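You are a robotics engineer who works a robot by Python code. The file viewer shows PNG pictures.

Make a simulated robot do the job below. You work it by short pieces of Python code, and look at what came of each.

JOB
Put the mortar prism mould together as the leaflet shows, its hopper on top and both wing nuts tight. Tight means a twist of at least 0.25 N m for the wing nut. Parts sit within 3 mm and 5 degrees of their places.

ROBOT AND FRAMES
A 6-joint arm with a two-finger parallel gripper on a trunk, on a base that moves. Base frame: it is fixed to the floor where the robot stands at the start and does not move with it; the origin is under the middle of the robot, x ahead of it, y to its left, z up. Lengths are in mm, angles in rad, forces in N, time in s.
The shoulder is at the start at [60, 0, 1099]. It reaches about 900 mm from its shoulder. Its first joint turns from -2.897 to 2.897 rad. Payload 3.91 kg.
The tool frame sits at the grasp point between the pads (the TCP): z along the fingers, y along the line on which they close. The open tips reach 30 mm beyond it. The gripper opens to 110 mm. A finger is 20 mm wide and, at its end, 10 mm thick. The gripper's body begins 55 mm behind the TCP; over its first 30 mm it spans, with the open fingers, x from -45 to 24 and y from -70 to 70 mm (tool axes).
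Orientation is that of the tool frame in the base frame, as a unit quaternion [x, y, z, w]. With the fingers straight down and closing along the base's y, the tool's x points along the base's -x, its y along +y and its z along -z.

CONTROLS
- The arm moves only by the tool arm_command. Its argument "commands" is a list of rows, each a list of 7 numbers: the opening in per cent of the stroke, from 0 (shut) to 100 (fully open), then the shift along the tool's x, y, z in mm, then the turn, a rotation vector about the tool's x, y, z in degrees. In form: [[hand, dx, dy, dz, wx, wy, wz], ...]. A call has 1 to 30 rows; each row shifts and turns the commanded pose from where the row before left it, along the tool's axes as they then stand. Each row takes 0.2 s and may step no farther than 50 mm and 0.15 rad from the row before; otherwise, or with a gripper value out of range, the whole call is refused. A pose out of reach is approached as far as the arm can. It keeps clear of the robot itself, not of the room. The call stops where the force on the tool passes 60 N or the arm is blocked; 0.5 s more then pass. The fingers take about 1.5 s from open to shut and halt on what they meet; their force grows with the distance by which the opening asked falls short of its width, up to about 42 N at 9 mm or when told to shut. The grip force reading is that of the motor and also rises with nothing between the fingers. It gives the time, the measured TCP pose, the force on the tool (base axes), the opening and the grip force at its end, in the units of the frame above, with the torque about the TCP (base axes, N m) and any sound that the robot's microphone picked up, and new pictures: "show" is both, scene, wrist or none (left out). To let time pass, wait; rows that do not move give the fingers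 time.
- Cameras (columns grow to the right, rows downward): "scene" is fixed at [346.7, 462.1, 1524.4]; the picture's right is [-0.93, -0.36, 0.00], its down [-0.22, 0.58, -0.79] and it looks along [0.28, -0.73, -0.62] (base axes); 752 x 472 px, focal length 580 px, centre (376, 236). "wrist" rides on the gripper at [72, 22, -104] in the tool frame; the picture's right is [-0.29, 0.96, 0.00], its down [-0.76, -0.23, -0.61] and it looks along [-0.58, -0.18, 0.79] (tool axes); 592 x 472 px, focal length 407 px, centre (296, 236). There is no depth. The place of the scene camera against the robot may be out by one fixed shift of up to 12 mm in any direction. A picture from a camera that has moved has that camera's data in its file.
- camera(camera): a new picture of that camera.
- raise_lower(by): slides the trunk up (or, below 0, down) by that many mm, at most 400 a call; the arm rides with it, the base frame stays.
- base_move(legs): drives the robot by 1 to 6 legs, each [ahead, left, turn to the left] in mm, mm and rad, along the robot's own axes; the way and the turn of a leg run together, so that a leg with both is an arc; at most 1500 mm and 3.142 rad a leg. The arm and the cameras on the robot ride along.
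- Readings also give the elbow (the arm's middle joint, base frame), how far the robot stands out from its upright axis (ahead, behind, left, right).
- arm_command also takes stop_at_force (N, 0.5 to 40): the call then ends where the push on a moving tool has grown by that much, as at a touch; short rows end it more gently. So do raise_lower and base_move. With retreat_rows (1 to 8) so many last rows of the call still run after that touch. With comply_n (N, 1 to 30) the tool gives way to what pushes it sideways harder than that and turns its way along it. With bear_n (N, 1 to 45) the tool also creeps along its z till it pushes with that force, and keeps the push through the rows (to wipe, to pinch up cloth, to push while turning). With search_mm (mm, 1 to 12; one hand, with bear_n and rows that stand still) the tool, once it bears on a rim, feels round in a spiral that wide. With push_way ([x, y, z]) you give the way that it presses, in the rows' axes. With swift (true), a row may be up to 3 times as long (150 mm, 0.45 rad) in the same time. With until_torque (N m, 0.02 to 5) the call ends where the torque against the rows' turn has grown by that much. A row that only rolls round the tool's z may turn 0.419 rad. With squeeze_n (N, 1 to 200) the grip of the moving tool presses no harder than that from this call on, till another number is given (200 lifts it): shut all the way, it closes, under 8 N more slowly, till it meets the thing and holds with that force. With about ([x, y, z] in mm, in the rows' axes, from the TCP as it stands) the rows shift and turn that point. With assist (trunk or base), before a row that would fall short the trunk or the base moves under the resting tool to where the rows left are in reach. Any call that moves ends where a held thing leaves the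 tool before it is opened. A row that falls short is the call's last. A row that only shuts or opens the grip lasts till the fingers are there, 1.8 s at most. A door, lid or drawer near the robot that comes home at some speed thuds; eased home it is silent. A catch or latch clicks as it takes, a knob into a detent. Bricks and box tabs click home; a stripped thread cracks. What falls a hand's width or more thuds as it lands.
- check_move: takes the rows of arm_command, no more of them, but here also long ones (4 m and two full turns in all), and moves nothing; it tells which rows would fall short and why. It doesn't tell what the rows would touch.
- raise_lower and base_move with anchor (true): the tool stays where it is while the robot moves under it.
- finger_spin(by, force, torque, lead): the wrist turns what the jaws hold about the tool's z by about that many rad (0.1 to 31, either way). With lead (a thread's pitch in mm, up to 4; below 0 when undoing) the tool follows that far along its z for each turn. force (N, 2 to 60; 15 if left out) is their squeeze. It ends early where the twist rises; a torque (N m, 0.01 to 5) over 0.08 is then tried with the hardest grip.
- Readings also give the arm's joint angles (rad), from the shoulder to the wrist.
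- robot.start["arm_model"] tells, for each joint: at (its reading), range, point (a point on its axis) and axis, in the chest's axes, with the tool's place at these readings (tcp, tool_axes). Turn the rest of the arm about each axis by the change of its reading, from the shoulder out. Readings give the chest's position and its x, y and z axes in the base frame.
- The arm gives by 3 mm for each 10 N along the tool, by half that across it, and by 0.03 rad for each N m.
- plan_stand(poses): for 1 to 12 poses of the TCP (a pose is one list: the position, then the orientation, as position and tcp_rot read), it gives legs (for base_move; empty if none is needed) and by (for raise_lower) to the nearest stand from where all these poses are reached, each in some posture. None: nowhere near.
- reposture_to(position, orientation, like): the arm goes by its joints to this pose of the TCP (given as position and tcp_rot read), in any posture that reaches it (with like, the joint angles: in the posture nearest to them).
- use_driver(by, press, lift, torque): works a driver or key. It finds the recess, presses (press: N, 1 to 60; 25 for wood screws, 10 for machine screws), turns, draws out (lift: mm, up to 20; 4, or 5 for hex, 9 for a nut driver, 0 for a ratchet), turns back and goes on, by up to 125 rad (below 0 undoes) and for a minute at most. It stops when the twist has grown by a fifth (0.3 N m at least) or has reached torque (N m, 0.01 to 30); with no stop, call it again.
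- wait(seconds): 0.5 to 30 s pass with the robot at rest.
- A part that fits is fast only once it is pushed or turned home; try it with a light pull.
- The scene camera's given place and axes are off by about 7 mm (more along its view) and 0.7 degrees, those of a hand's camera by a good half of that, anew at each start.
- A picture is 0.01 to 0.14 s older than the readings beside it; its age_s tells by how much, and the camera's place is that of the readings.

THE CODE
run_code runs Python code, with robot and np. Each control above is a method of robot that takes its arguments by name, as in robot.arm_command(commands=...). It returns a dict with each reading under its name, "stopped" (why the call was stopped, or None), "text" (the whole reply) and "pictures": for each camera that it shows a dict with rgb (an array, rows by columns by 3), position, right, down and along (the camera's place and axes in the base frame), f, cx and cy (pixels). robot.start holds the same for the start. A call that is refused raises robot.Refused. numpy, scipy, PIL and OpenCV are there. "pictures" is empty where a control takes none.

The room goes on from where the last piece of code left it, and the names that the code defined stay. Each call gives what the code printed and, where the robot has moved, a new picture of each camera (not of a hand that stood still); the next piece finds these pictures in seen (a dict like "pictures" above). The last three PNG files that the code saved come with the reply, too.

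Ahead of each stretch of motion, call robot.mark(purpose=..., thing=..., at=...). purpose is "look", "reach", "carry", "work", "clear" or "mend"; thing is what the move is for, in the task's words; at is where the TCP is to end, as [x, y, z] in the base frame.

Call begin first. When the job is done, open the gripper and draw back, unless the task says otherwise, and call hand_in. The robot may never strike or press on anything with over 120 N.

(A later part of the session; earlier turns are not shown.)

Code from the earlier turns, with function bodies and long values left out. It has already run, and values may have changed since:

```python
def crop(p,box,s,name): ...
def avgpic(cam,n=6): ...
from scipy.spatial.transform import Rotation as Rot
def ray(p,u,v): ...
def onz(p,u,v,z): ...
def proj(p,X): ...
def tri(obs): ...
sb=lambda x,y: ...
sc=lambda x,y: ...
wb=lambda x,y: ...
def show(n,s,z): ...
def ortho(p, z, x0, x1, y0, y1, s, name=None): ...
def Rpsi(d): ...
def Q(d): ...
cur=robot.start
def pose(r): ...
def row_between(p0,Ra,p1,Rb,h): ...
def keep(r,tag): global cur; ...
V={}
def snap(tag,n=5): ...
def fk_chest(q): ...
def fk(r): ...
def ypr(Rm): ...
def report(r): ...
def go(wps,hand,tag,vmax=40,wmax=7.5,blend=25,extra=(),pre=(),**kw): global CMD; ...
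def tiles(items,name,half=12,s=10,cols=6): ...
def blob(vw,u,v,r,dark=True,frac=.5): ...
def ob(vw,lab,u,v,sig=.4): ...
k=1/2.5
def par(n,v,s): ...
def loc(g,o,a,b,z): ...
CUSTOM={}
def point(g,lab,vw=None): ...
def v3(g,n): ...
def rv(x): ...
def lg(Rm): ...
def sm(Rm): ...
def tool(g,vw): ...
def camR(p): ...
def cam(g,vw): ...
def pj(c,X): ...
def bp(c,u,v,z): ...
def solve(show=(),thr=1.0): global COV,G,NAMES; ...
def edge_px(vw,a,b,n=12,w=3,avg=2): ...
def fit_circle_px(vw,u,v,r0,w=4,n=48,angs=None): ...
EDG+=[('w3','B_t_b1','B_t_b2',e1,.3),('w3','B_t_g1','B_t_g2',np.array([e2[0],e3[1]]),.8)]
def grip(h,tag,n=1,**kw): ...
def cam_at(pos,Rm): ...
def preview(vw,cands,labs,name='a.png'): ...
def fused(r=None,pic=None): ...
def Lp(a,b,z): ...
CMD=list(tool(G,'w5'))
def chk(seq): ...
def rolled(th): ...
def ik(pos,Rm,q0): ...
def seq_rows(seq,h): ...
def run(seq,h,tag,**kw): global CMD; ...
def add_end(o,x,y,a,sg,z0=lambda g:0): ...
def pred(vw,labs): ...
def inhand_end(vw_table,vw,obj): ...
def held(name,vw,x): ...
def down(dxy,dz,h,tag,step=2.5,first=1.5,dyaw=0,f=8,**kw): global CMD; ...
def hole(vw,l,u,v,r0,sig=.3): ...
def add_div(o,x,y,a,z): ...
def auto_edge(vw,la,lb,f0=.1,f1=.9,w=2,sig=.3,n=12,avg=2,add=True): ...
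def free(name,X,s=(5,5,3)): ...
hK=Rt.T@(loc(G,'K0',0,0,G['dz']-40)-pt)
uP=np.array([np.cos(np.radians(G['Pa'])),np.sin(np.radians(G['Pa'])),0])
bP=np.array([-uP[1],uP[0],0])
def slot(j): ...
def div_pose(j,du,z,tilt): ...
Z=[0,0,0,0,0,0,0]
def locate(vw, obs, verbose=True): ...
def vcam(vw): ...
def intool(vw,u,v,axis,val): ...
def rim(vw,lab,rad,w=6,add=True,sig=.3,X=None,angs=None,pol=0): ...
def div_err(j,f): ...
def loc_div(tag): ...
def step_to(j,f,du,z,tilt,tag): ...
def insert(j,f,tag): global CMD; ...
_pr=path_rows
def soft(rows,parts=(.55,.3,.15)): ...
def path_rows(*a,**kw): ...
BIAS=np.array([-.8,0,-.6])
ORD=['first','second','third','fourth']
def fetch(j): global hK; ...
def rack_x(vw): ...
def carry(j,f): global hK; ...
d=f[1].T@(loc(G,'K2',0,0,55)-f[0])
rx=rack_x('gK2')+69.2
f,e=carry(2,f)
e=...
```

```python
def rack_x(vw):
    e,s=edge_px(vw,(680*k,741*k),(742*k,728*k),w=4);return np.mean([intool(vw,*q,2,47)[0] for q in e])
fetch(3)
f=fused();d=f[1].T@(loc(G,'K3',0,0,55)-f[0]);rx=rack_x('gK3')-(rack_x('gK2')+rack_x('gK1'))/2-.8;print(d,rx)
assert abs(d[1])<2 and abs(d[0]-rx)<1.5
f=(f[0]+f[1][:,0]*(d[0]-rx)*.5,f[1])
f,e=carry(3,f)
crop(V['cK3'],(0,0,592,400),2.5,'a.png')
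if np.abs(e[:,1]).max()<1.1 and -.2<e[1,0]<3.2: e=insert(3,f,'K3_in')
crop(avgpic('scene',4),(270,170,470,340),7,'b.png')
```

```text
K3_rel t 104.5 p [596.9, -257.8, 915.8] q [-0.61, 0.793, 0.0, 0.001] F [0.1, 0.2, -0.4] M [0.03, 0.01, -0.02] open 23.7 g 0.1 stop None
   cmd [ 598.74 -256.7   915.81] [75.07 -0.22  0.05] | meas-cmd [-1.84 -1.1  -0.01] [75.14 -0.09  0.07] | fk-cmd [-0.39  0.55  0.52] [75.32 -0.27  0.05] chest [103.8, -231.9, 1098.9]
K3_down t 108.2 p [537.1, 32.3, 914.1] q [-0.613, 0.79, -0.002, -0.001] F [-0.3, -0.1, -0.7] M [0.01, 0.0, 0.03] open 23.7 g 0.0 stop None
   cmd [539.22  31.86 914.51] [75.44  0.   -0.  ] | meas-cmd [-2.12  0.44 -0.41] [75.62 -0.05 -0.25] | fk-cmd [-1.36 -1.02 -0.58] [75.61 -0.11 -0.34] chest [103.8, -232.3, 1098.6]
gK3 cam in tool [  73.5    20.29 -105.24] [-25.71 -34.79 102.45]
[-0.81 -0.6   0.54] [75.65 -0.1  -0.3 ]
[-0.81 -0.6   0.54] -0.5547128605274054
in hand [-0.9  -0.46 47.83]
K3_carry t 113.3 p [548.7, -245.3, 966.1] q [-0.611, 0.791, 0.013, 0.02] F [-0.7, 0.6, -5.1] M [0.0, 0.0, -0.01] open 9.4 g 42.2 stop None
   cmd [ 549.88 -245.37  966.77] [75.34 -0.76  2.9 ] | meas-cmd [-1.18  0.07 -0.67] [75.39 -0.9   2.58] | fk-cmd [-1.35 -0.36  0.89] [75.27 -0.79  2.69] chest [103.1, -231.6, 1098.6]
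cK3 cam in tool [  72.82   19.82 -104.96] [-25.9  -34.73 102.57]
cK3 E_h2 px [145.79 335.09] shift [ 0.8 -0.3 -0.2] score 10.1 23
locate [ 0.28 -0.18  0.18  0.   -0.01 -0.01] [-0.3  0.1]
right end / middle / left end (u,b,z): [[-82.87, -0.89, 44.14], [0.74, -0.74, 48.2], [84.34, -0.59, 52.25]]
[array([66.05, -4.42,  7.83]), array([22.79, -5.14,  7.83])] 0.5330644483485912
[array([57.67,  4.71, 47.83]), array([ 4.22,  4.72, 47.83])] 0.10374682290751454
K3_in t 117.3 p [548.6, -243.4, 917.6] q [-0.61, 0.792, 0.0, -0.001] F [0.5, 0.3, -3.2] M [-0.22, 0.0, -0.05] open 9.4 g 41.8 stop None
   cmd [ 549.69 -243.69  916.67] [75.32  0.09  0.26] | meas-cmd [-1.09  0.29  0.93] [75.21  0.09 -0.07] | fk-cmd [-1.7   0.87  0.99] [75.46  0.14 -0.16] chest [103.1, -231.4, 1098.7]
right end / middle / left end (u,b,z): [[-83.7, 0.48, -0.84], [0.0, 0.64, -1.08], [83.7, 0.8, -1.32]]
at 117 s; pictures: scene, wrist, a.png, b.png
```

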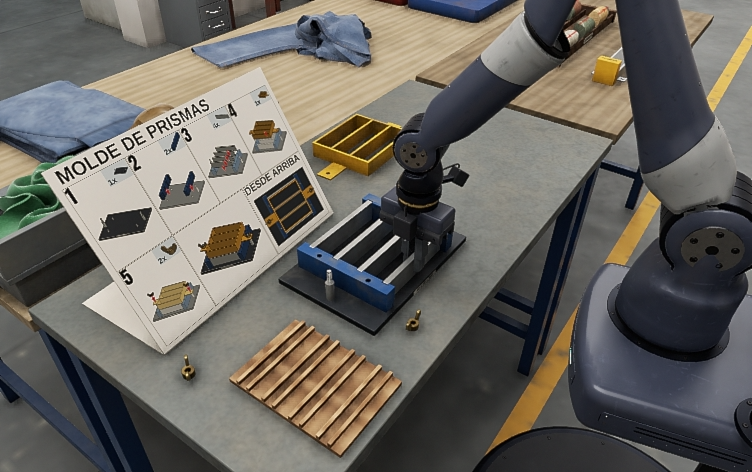

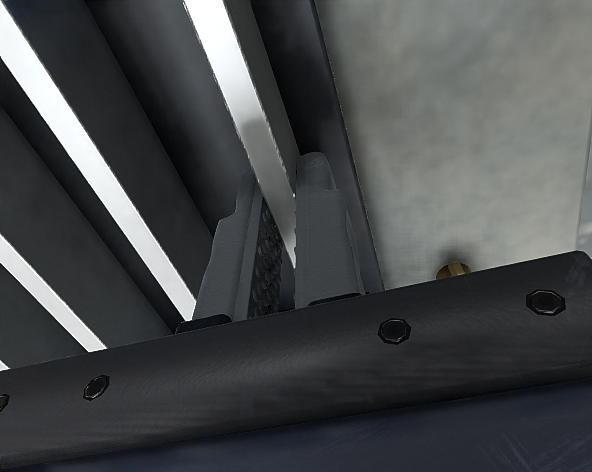

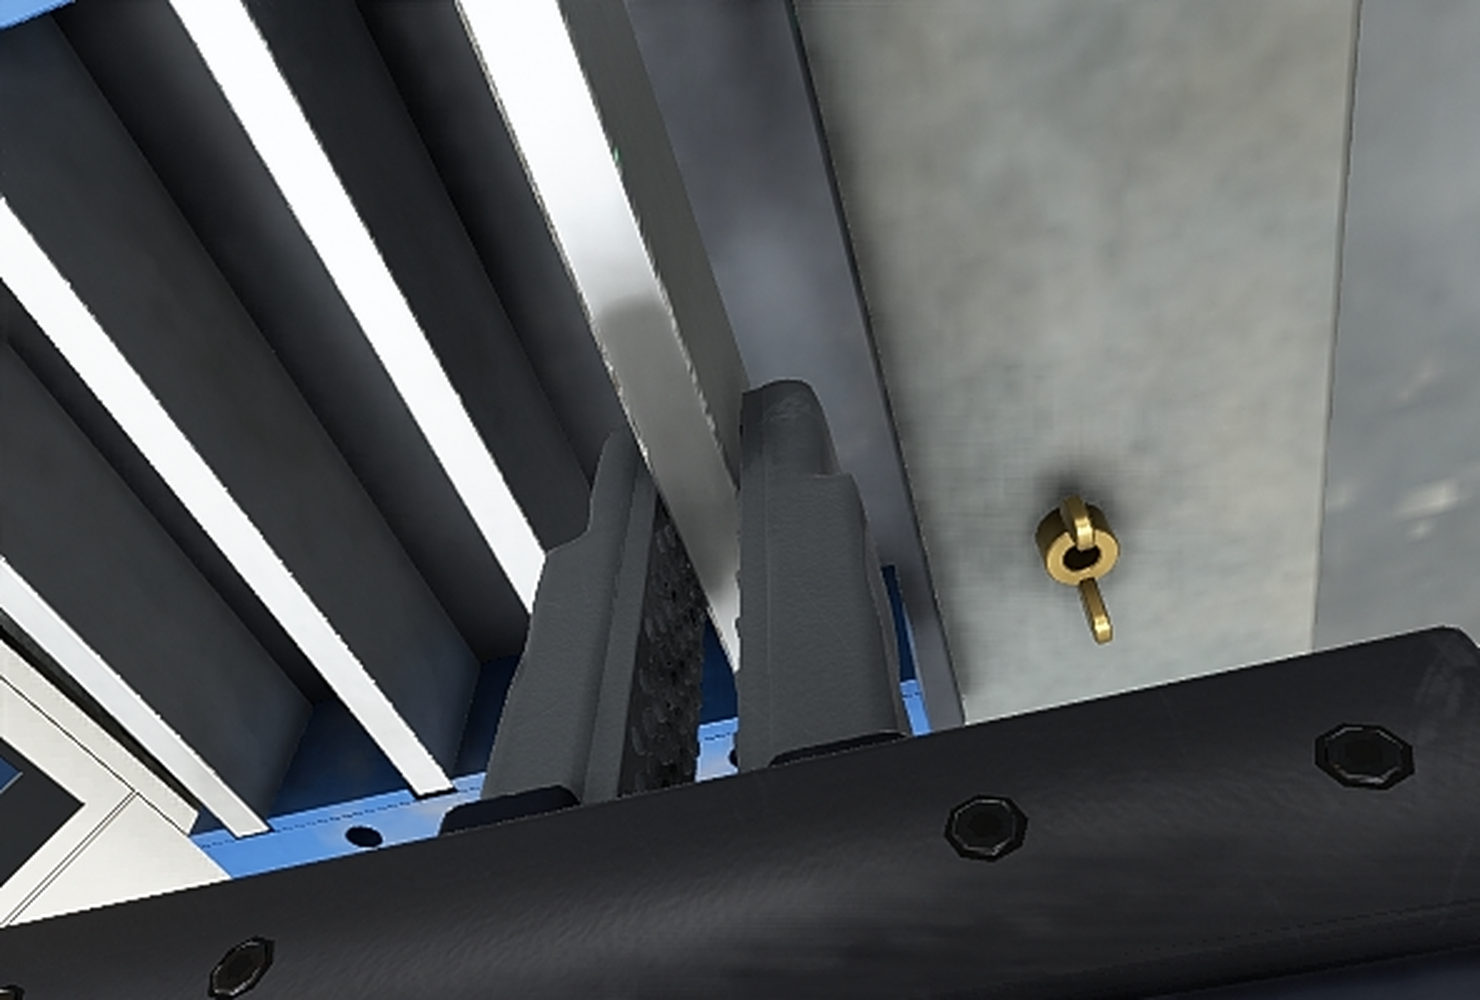

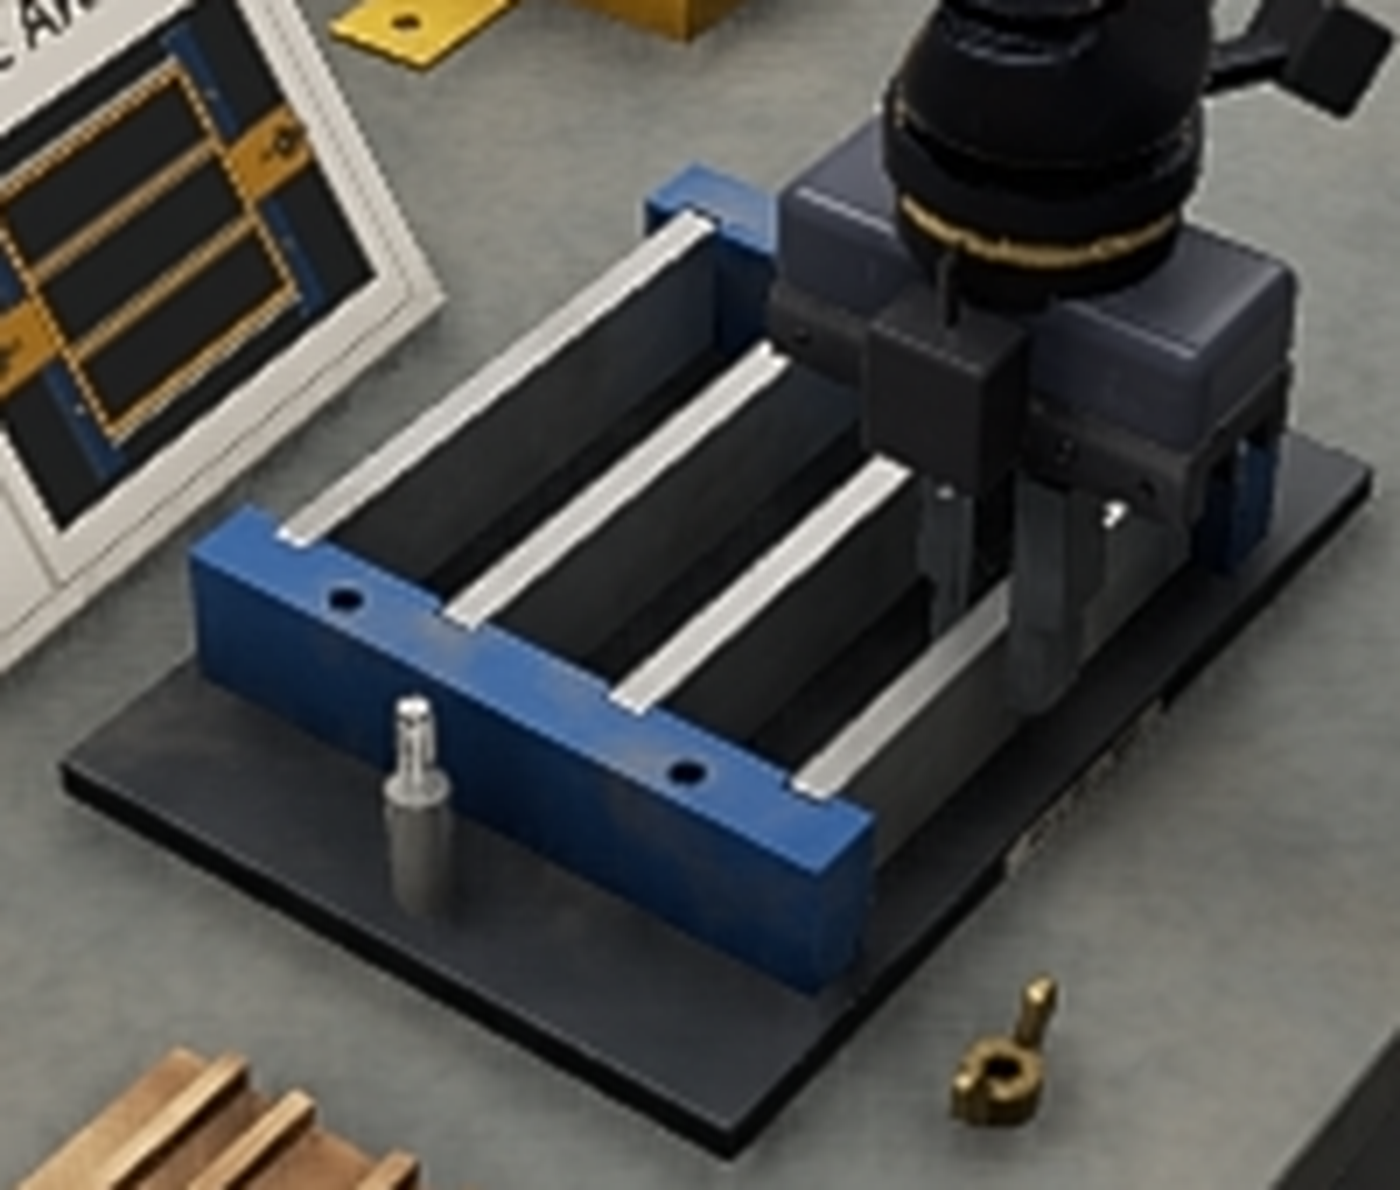

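```python
robot.mark(purpose='clear',thing='fourth divider',at=list(map(float,CMD[0]+[0,0,65])))
go([(CMD[0]+[0,0,65],CMD[1])],21,'K3_up',vmax=35,pre=[[21,0,0,0,0,0,0]])
f0=fused();c0=np.array(cur['chest position']);a0=np.array(cur['chest axes']);offb=f0[0]-CMD[0]
cH=loc(G,'H',0,0,41);print(cH,G['Ha'],G['Hl'],G['Hw'],G['HH'],G['Hez'])
robot.mark(purpose='reach',thing='hopper',at=list(map(float,cH)))
r=keep(robot.base_move(legs=[[66,-52,0]]),'base2');print(r['robot x, y, heading'],r['chest position'],r['chest axes'])
f1=fused();print(f1[0]-f0[0],np.array(r['chest position'])-c0,ypr(f0[1]),ypr(f1[1]))
dR=np.array(r['chest axes']).T@a0;CMD=[np.array(r['chest position'])+dR@(CMD[0]-c0),Rot.from_matrix(dR@CMD[1]).as_matrix()];print(f1[0]-CMD[0])
rows,_=path_rows([(loc(G,'H',0,0,135),G['Ha'])],66);t=robot.check_move(commands=rows)['text'];print(t)
if t.startswith('every') and not r['stopped']:
    go([(loc(G,'H',0,0,135),G['Ha'])],66,'H_high',vmax=35)
    p=snap('w30');crop(p,(0,0,592,400),2.5,'a.png');f=fused();print(f[0]-CMD[0],ypr(f[1]))
    V['S30']=avgpic('scene',6);crop(V['S30'],(270,170,470,340),7,'b.png')
```

```text
K3_up t 119.4 p [547.1, -243.4, 981.0] q [-0.61, 0.792, 0.003, 0.0] F [-0.1, 0.7, -0.4] M [0.03, 0.01, 0.01] open 23.9 g 0.1 stop None
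   cmd [ 549.69 -243.69  981.67] [75.32  0.09  0.26] | meas-cmd [-2.59  0.29 -0.67] [75.21  0.21  0.27] | fk-cmd [-1.84  0.67  0.21] [75.35  0.22  0.26] chest [102.9, -231.6, 1098.6]
[ 792.46 -611.56  899.91] 77.67002727656633 84.69830283457225 74.83819445522147 34.66652625074757 3.8041673722932847
base2 t 121.0 p [614.0, -294.1, 982.6] q [-0.612, 0.791, 0.002, -0.001] F [-0.6, -0.5, -0.3] M [0.01, 0.0, 0.0] open 23.9 g 0.0 stop None
[166.2, -283.4, 0.003] [169.7, -282.7, 1097.3] [[1.0, 0.0025, -0.0006], [-0.0025, 1.0, -0.0004], [0.0006, 0.0004, 1.0]]
[ 66.7  -50.7    0.72] [ 66.8 -51.1  -1.3] [75.32  0.21  0.26] [75.43  0.21  0.06]
[-1.92 -0.23  1.6 ]
every row is in reach
H_high t 124.6 p [792.3, -610.8, 994.2] q [-0.627, 0.779, 0.0, 0.0] F [-0.6, 0.5, 0.1] M [0.0, 0.0, 0.01] open 72.1 g 0.1 stop None
   cmd [ 792.46 -611.56  993.91] [77.67  0.   -0.  ] | meas-cmd [-0.16  0.76  0.29] [77.66  0.   -0.  ] | fk-cmd [-1.99  1.05 -0.89] [77.45  0.09  0.01] chest [169.7, -283.5, 1098.2]
w30 cam in tool [  72.16   22.91 -104.8 ] [-25.71 -34.86 102.72]
[-1.    0.79  0.26] [77.53  0.02 -0.  ]
at 125 s; pictures: scene, wrist, a.png, b.png
```

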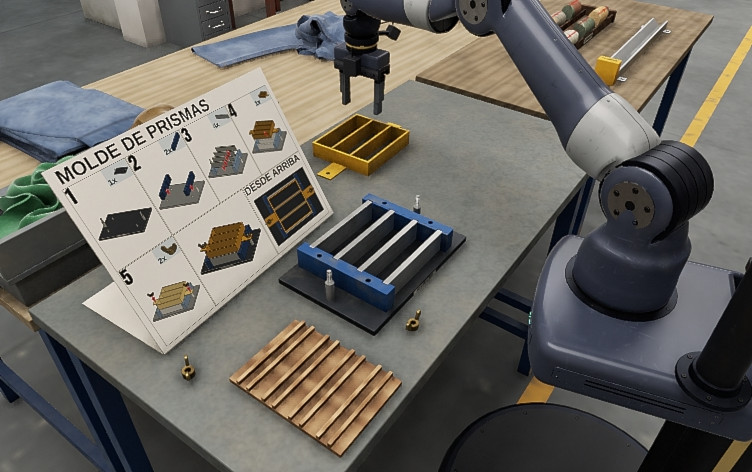

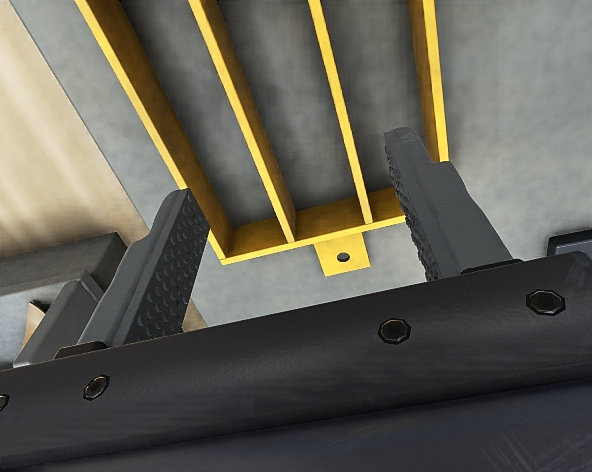

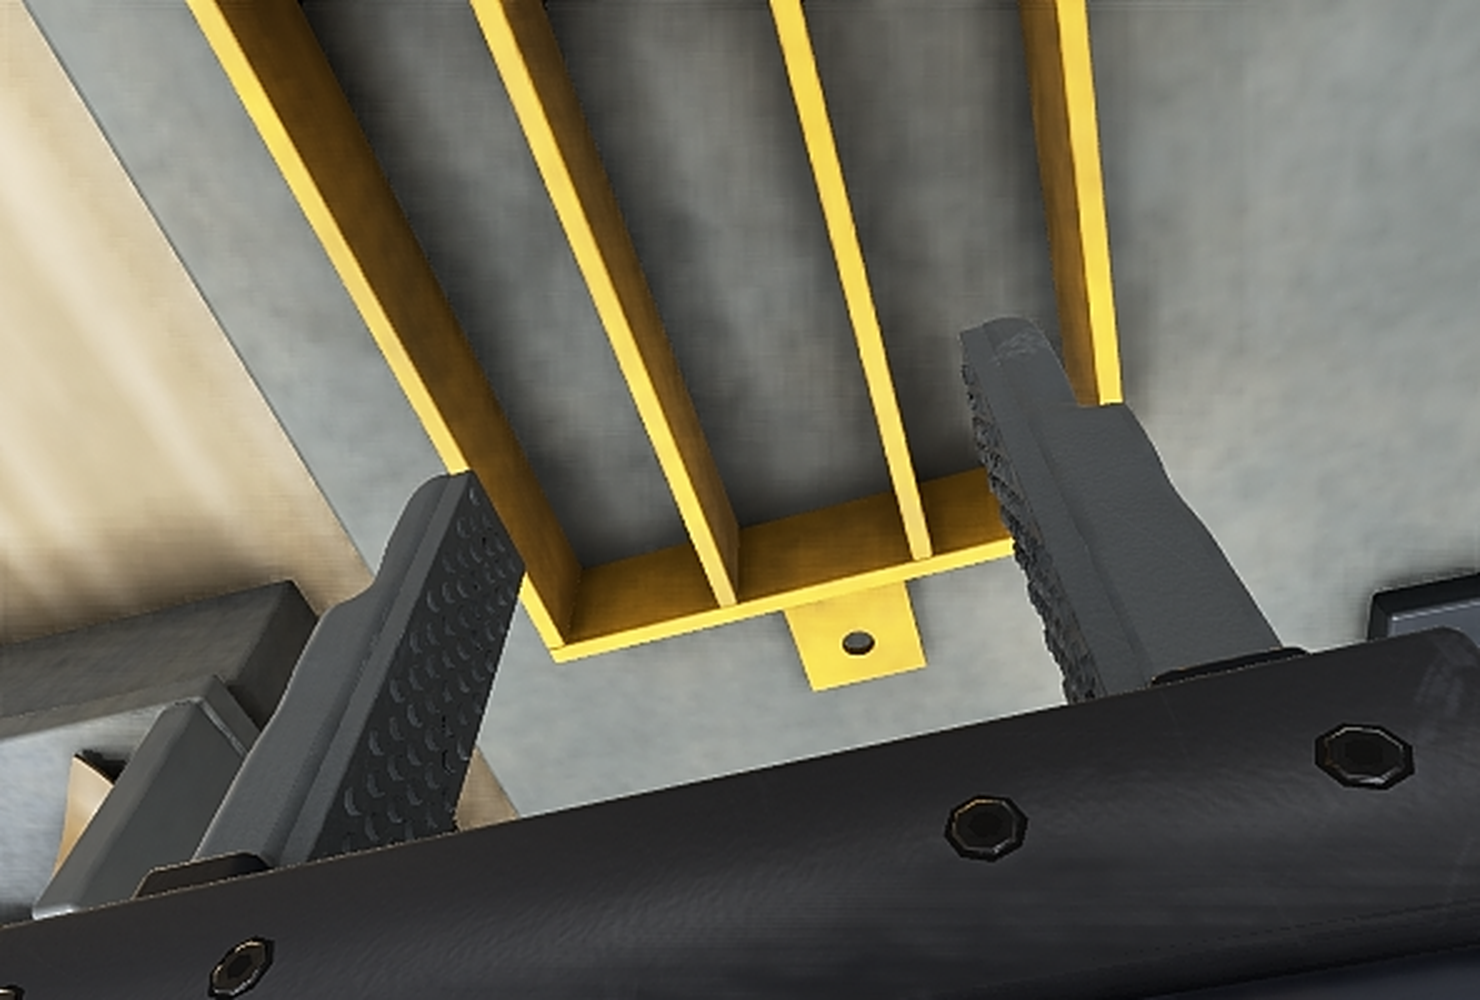

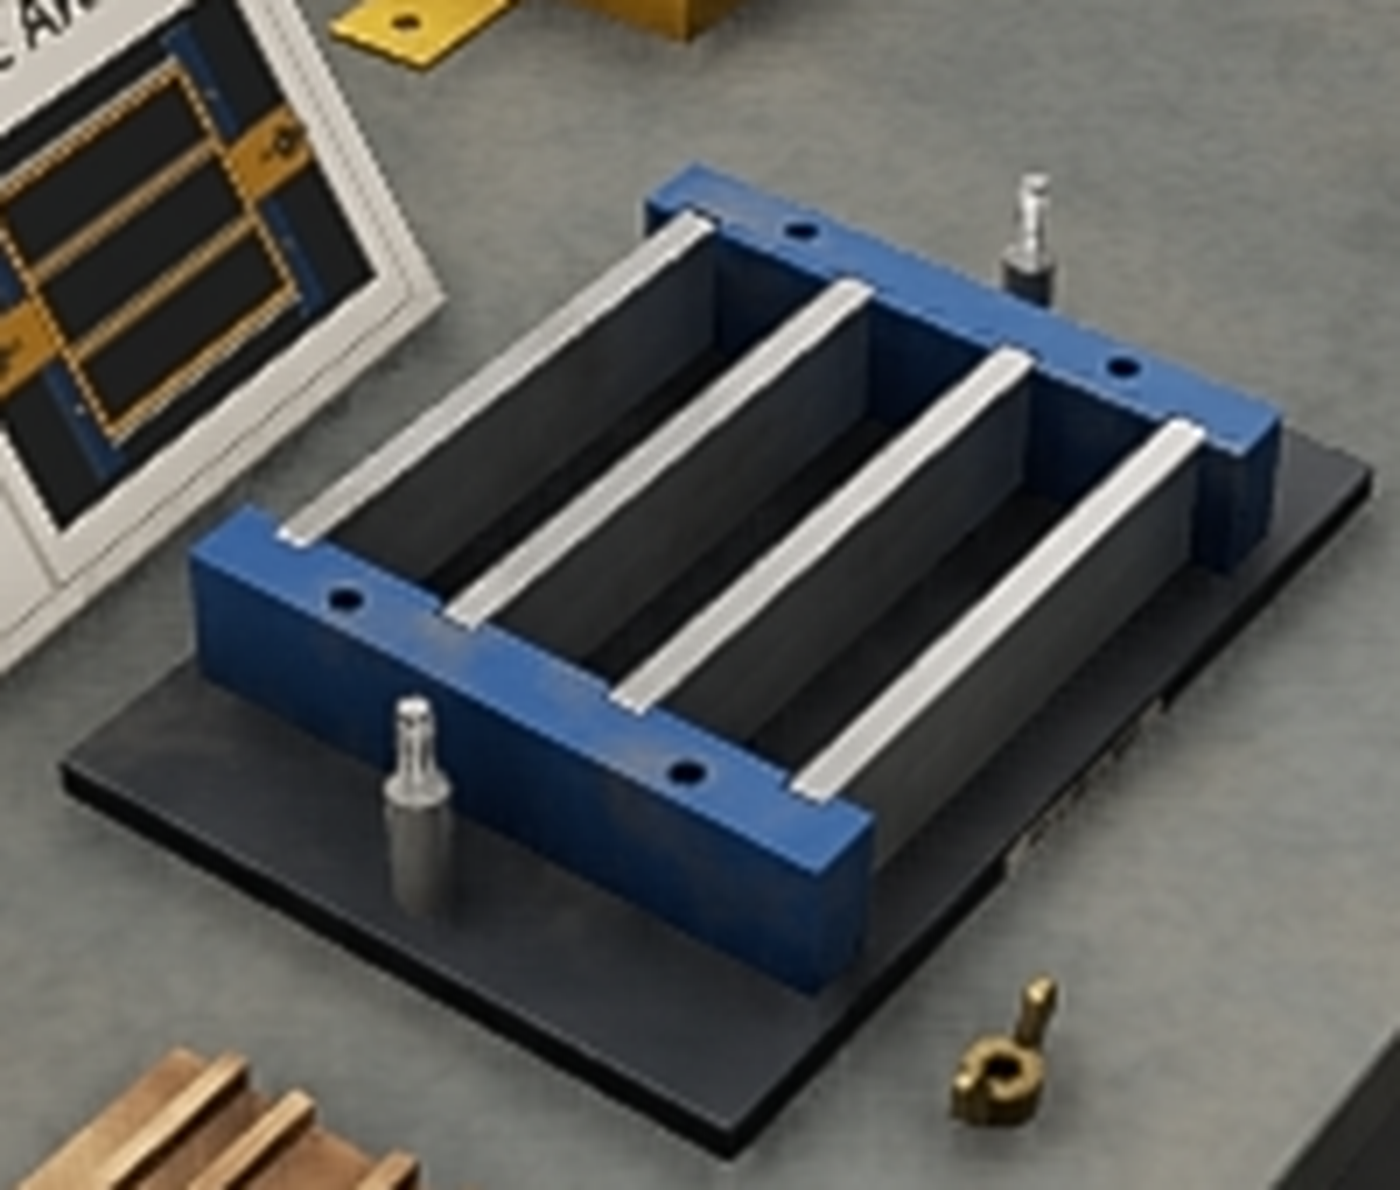

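```python
ob('S','H_t_b',*sb(434,68)[1:],.5);ob('S','H_t_c',*sb(700,152)[1:],.5)
rim('w30','H_h1',4.7,pol=1)
for l,u,v in(('H_t_a',555,664),('H_e_a',814,692),('H_e_d',927,666),('f_L_p',471,469),('f_L_m',526,572),('f_R_p',959,333)): ob('w30',l,u*k,v*k,.5)
print(auto_edge('w30','H_t_b','H_t_a',.25,.7,w=4,sig=.4),auto_edge('w30','H_t_c','H_t_d',.35,.75,w=4,sig=.4),auto_edge('w2','H_t_c','H_t_d',.4,.95,w=2,sig=.4))
par('Hp',26,2);par('Hq',22,2)
for e_,n in((-1,'1'),(1,'2')):
    for s_,f_ in((1,'n'),(-1,'f')):
        for pp_ in 'pq': CUSTOM[f'H{pp_}{f_}{n}']=(lambda e_,s_,pp_:lambda g,vw:loc(g,'H',e_*80,s_*g['H'+pp_],g['HH']))(e_,s_,pp_)
for l,a,b in(('Hpf',(474,10),(715,590)),('Hpn',(806,10),(927,540)),('Hqf',(503,10),(730,585)),('Hqn',(774,10),(908,540))):
    e,s=edge_px('w30',np.array(a)*k,np.array(b)*k,w=2);EDG.append(('w30',l+'1',l+'2',e,.4));print(s)
solve(show=('H','w30','T','su'),thr=1.5);T=G['T']
cH=loc(G,'H',3,0,40);pt,Rt=tool(G,'w30');off=pt-CMD[0];offR=Rt@CMD[1].T;print(off,lg(offR))
go([(cH-off,G['Ha']+.1)],61,'H_down',vmax=25)
p=snap('w31');crop(p,(0,0,592,400),2.5,'a.png');f=fused();print(f[1].T@(cH-f[0]),ypr(f[1]))
```

```text
w30 H_h1 px [343.28 257.42] shift [ 0.8 -0.3  0. ] score 9.8 48
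(array([1.5, 1.2]), 0.06) (array([1.3, 1.2]), 0.1) (array([0.6, 0.4]), 0.04)
0.07894629492583863
0.08283651436346247
0.043641988435715866
0.05877703382052983
chi2 272.4 dof 558
  res w5 L2 [-0.34 -1.7 ]
T=858.91±0.42, su=127.98±0.17, Hx=791.93±0.41, Hy=-611.64±0.46, Ha=77.62±0.08, Hl=84.75±0.36, Hw=74.77±0.17, HH=34.64±0.38, Hez=3.63±0.45, Hel=143.50±0.40, Hew=17.80±0.25, Hp=27.35±0.12, Hq=22.55±0.11, w30.p0=-0.67±0.34, w30.r0=-0.00±0.06, w30.p1=0.02±0.36, w30.r1=0.01±0.06, w30.p2=-0.02±0.37, w30.r2=-0.16±0.06
[-0.83  0.78  0.26] [-0.    0.01 -0.17]
H_down t 126.7 p [790.5, -607.9, 900.1] q [-0.628, 0.778, 0.0, 0.0] F [-0.3, 0.6, -0.3] M [-0.01, 0.0, -0.02] open 67.3 g 0.0 stop None
   cmd [ 793.4  -609.49  898.65] [77.72  0.   -0.  ] | meas-cmd [-2.9   1.59  1.45] [77.82  0.   -0.  ] | fk-cmd [-2.49  1.58  1.62] [77.73  0.09  0.01] chest [169.7, -283.6, 1098.2]
w31 cam in tool [  72.93   19.86 -104.3 ] [-25.93 -34.71 102.63]
[-0.03 -1.42  1.22] [77.79  0.07  0.04]
at 127 s; pictures: scene, wrist, a.png
```

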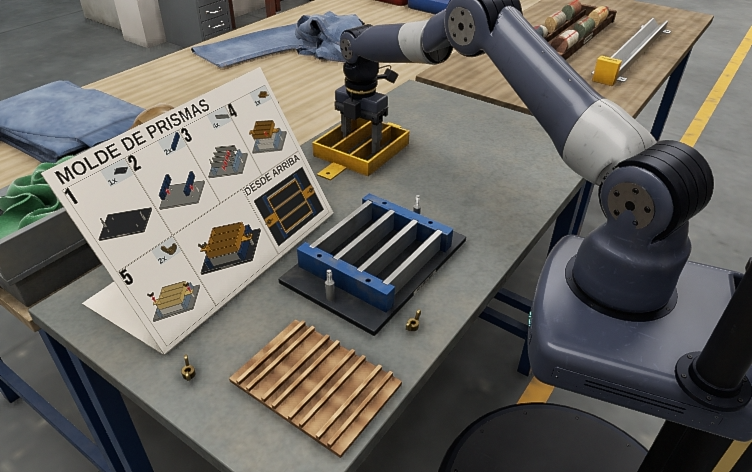

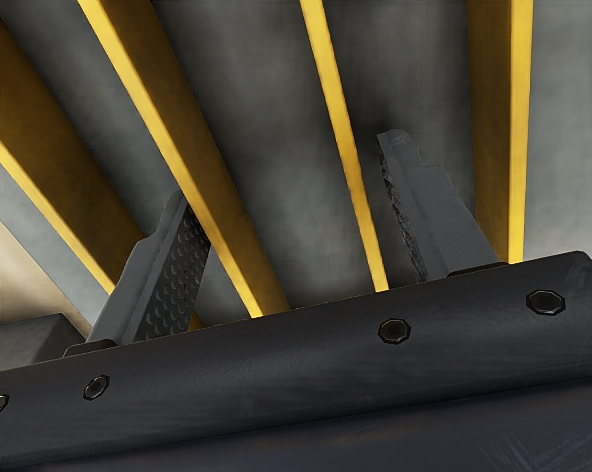

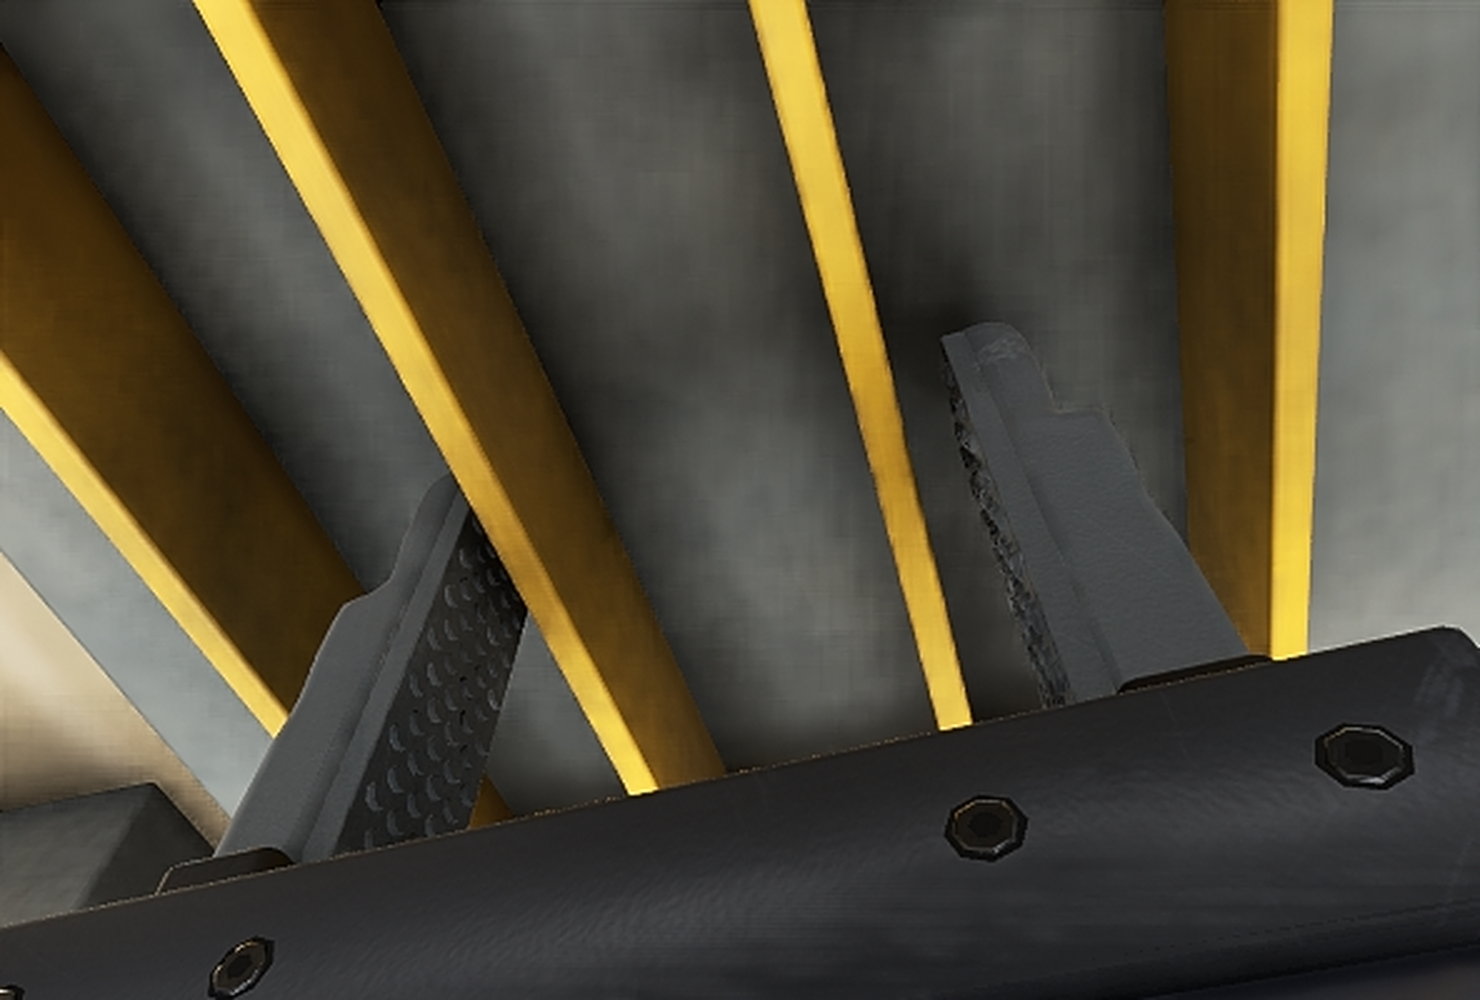

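```python
for l,a,b in(('Hpf',(197,10),(620,780)),('Hpn',(806,10),(968,710)),('Hqn',(751,10),(935,715))):
    e,s=edge_px('w31',np.array(a)*k,np.array(b)*k,w=2.5);EDG.append(('w31',l+'1',l+'2',e,.4));print(s)
e,s=edge_px('w31',(1332*k,10*k),(1309*k,640*k),w=2.5);EDG.append(('w31','H_t_c','H_t_d',e,.4))
solve(show=('Hx','Hy','Ha','w31.p'),thr=1.8)
pt,Rt=tool(G,'w31');hH=Rt.T@(loc(G,'H',0,0,0)-pt);print(hH,intool(0,780*k,762*k,2,hH[2]));hH[1]=0
tgH=loc(G,'P',0,0,52)-Rpsi(G['Pa'])@hH
robot.mark(purpose='carry',thing='hopper',at=list(map(float,tgH)))
go([(CMD[0]+[-2,0,16],CMD[1]),(loc(G,'P',-312,-50,41+22),G['Pa']+.5)],0,'H_carry1',vmax=20,blend=8,pre=[Z,Z])
p=snap('w32');crop(p,(0,0,592,400),2.5,'a.png');f=fused();print(f[0]-CMD[0],ypr(f[1]))
def hop_edges(vw):
    for a,b in(((205,10),(625,780)),((817,10),(974,710)),((1343,10),(1316,640))):
        e,s=edge_px(vw,np.array(a)*k,np.array(b)*k,w=6);print(vw,[intool(0,*q,2,hH[2]-G['HH']) for q in e],round(s,2))
hop_edges('w31');hop_edges('w32')
V['S32']=avgpic('scene',6)
tiles([('S32',str(x),*pj(cam(G,'S'),f[0]+f[1]@(hH+x))) for x in([-128,0,-4],[-84.8,74.8,-34.7],[-84.8,-74.8,-34.7],[84.8,74.8,-34.7],[143.5,17.8,-4],[-143.5,17.8,-4])],'b.png',half=10,s=12)
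```

```text
0.0973672467022702
0.16629370033540616
0.0999076885507129
chi2 280.7 dof 578
Hx=791.77±0.34, Hy=-611.62±0.46, Ha=77.60±0.06, w31.p0=0.87±0.30, w31.p1=-0.52±0.47, w31.p2=0.17±0.29
[ 3.06 -1.13 41.34] [-76.56 -12.82  41.34]
H_carry1 t 130.6 p [588.3, -576.1, 924.1] q [-0.613, 0.79, 0.002, -0.003] F [-0.7, 0.7, -4.5] M [0.02, -0.02, 0.02] open 54.8 g 42.2 stop None
   cmd [ 590.74 -576.99  921.93] [75.71  0.   -0.  ] | meas-cmd [-2.44  0.89  2.17] [75.62  0.41 -0.03] | fk-cmd [-2.46  1.28  1.38] [75.83  0.48 -0.03] chest [169.4, -283.6, 1098.2]
w32 cam in tool [  72.71   20.84 -104.09] [-25.83 -34.68 102.48]
[-2.29  0.63  1.92] [75.73  0.45 -0.03]
w31 [array([ 73.37, -28.21,   6.72]), array([-37.75, -28.52,   6.72])] 0.08
w31 [array([56.51, 26.49,  6.72]), array([-38.44,  26.17,   6.72])] 0.07
w31 [array([42.19, 73.72,  6.72]), array([-38.46,  73.51,   6.72])] 0.12
w32 [array([ 73.47, -27.12,   6.72]), array([-37.31, -27.32,   6.72])] 0.11
w32 [array([56.41, 27.49,  6.72]), array([-38.43,  27.2 ,   6.72])] 0.2
w32 [array([41.86, 74.66,  6.72]), array([-38.82,  74.48,   6.72])] 0.05
at 131 s; pictures: scene, wrist, a.png, b.png
```

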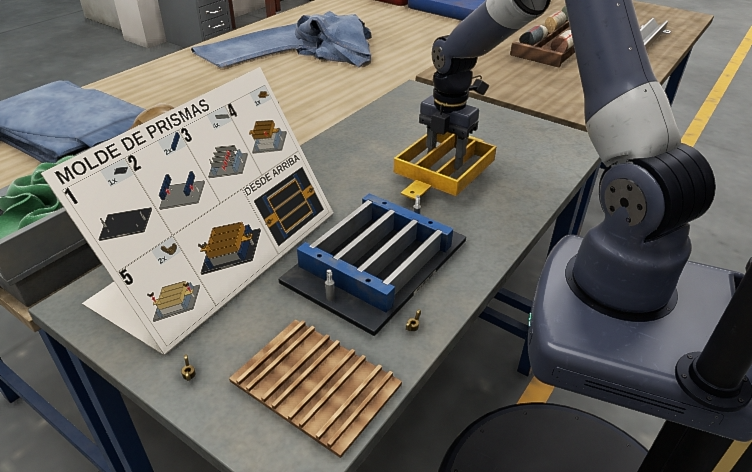

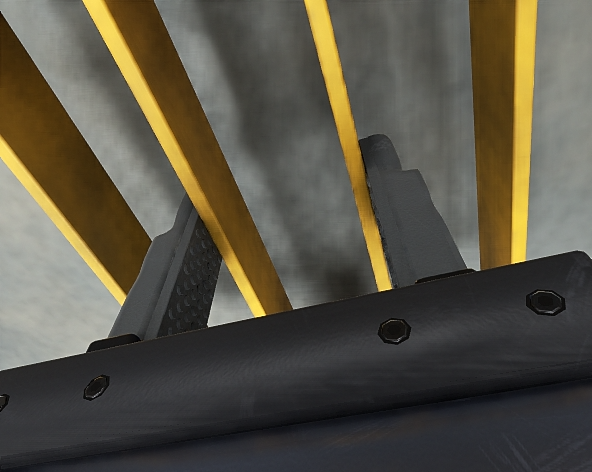

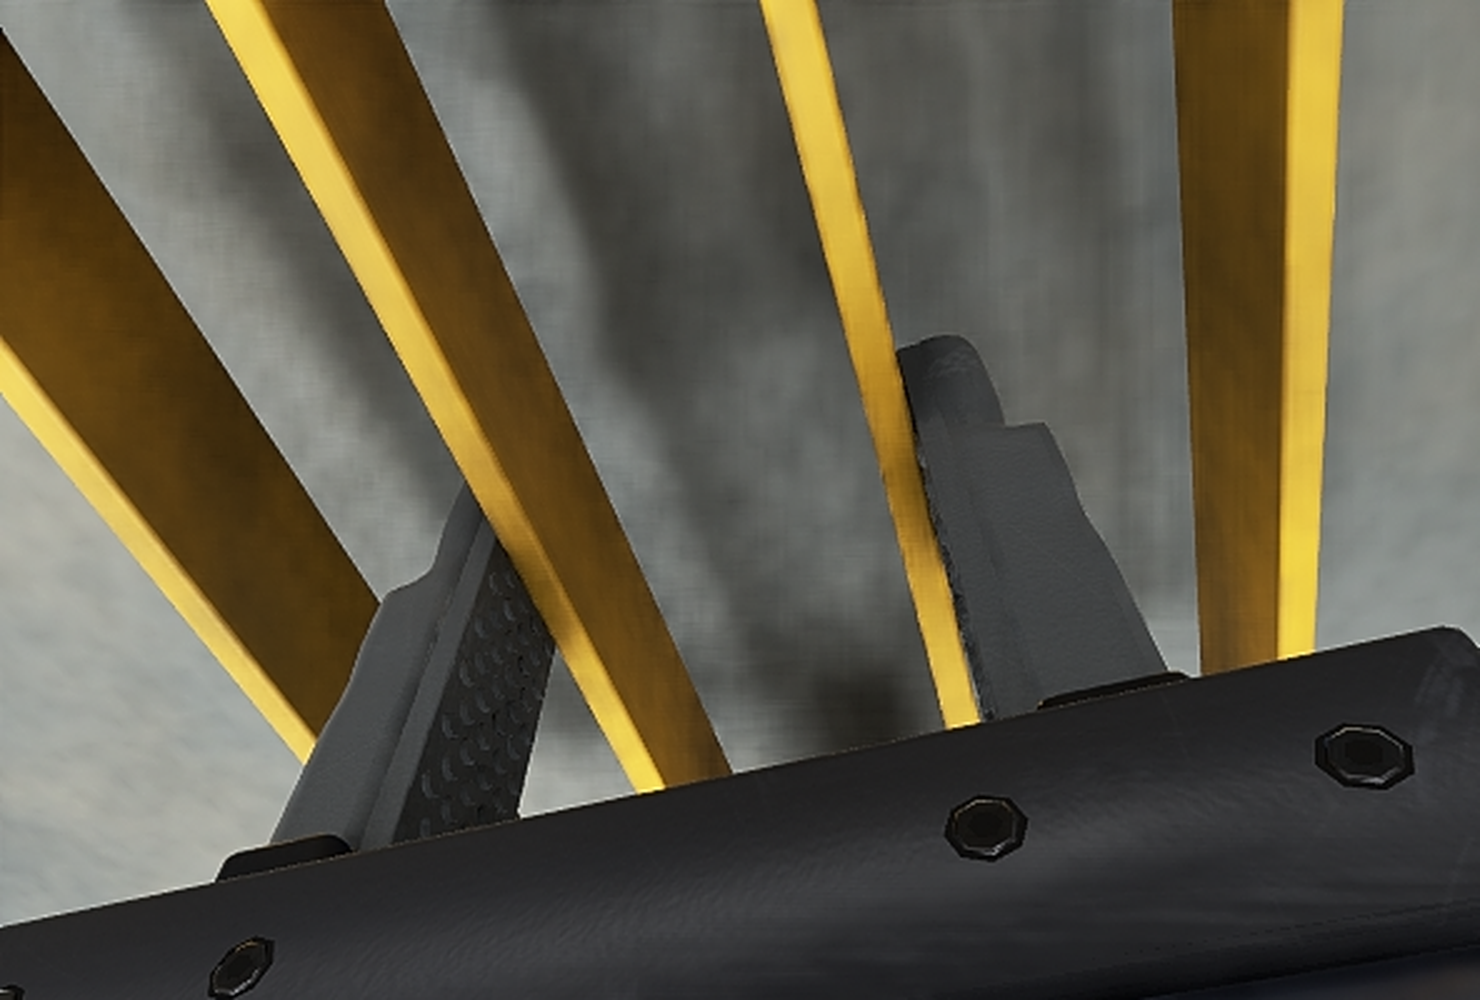

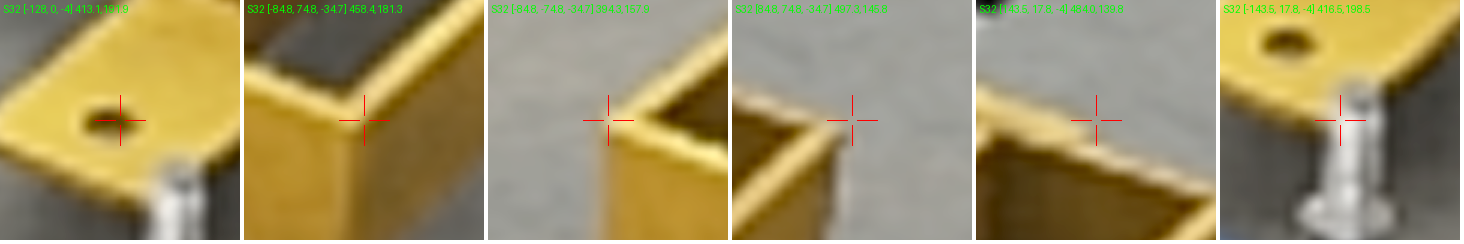

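```python
RH=rv([0,0,.12])  # hopper axes in the tool
def hop_pose(du,z,tilt=0):
    Rm=rv(-bP*tilt)@Rpsi(G['Pa'])@RH.T;return loc(G,'P',du,0,z)-Rm@hH,Rm
want,Rw=hop_pose(0,74.5);B2=np.array([-1.2,.7,1.])
go([(loc(G,'P',-298,-30,41+88),Rw),(want-B2-uP*8+[0,0,9],Rw),(want-B2,Rw)],0,'H_carry2',vmax=22,blend=14)
p=snap('w33');crop(p,(0,0,592,400),2.5,'a.png');f=fused();print(f[0]-want,lg(f[1]@Rw.T))
V['S33']=avgpic('scene',8);crop(V['S33'],(270,150,480,330),7,'c.png')
tiles([('S33',str(x),*pj(cam(G,'S'),f[0]+f[1]@(hH+RH@x))) for x in([-128,0,-4],[-84.8,74.8,-34.7],[-84.8,-74.8,-34.7],[84.8,74.8,-34.7],[-143.5,-17.8,-4],[-143.5,17.8,-4])],'b.png',half=10,s=12)
```

```text
H_carry2 t 136.0 p [622.8, -259.9, 975.0] q [-0.611, 0.792, 0.001, 0.0] F [0.1, 0.3, -4.1] M [0.02, 0.0, 0.0] open 54.8 g 41.9 stop None
   cmd [ 623.99 -260.31  973.76] [75.33  0.   -0.  ] | meas-cmd [-1.19  0.41  1.24] [75.3   0.07  0.09] | fk-cmd [-0.95  0.31  0.85] [75.27  0.19 -0.06] chest [169.6, -283.5, 1099.6]
w33 cam in tool [  71.12   19.93 -103.16] [-25.72 -34.67 102.62]
[ 0.76 -0.22 -0.35] [ 0.01  0.13 -0.05]
at 136 s; pictures: scene, wrist, a.png, c.png, b.png
```

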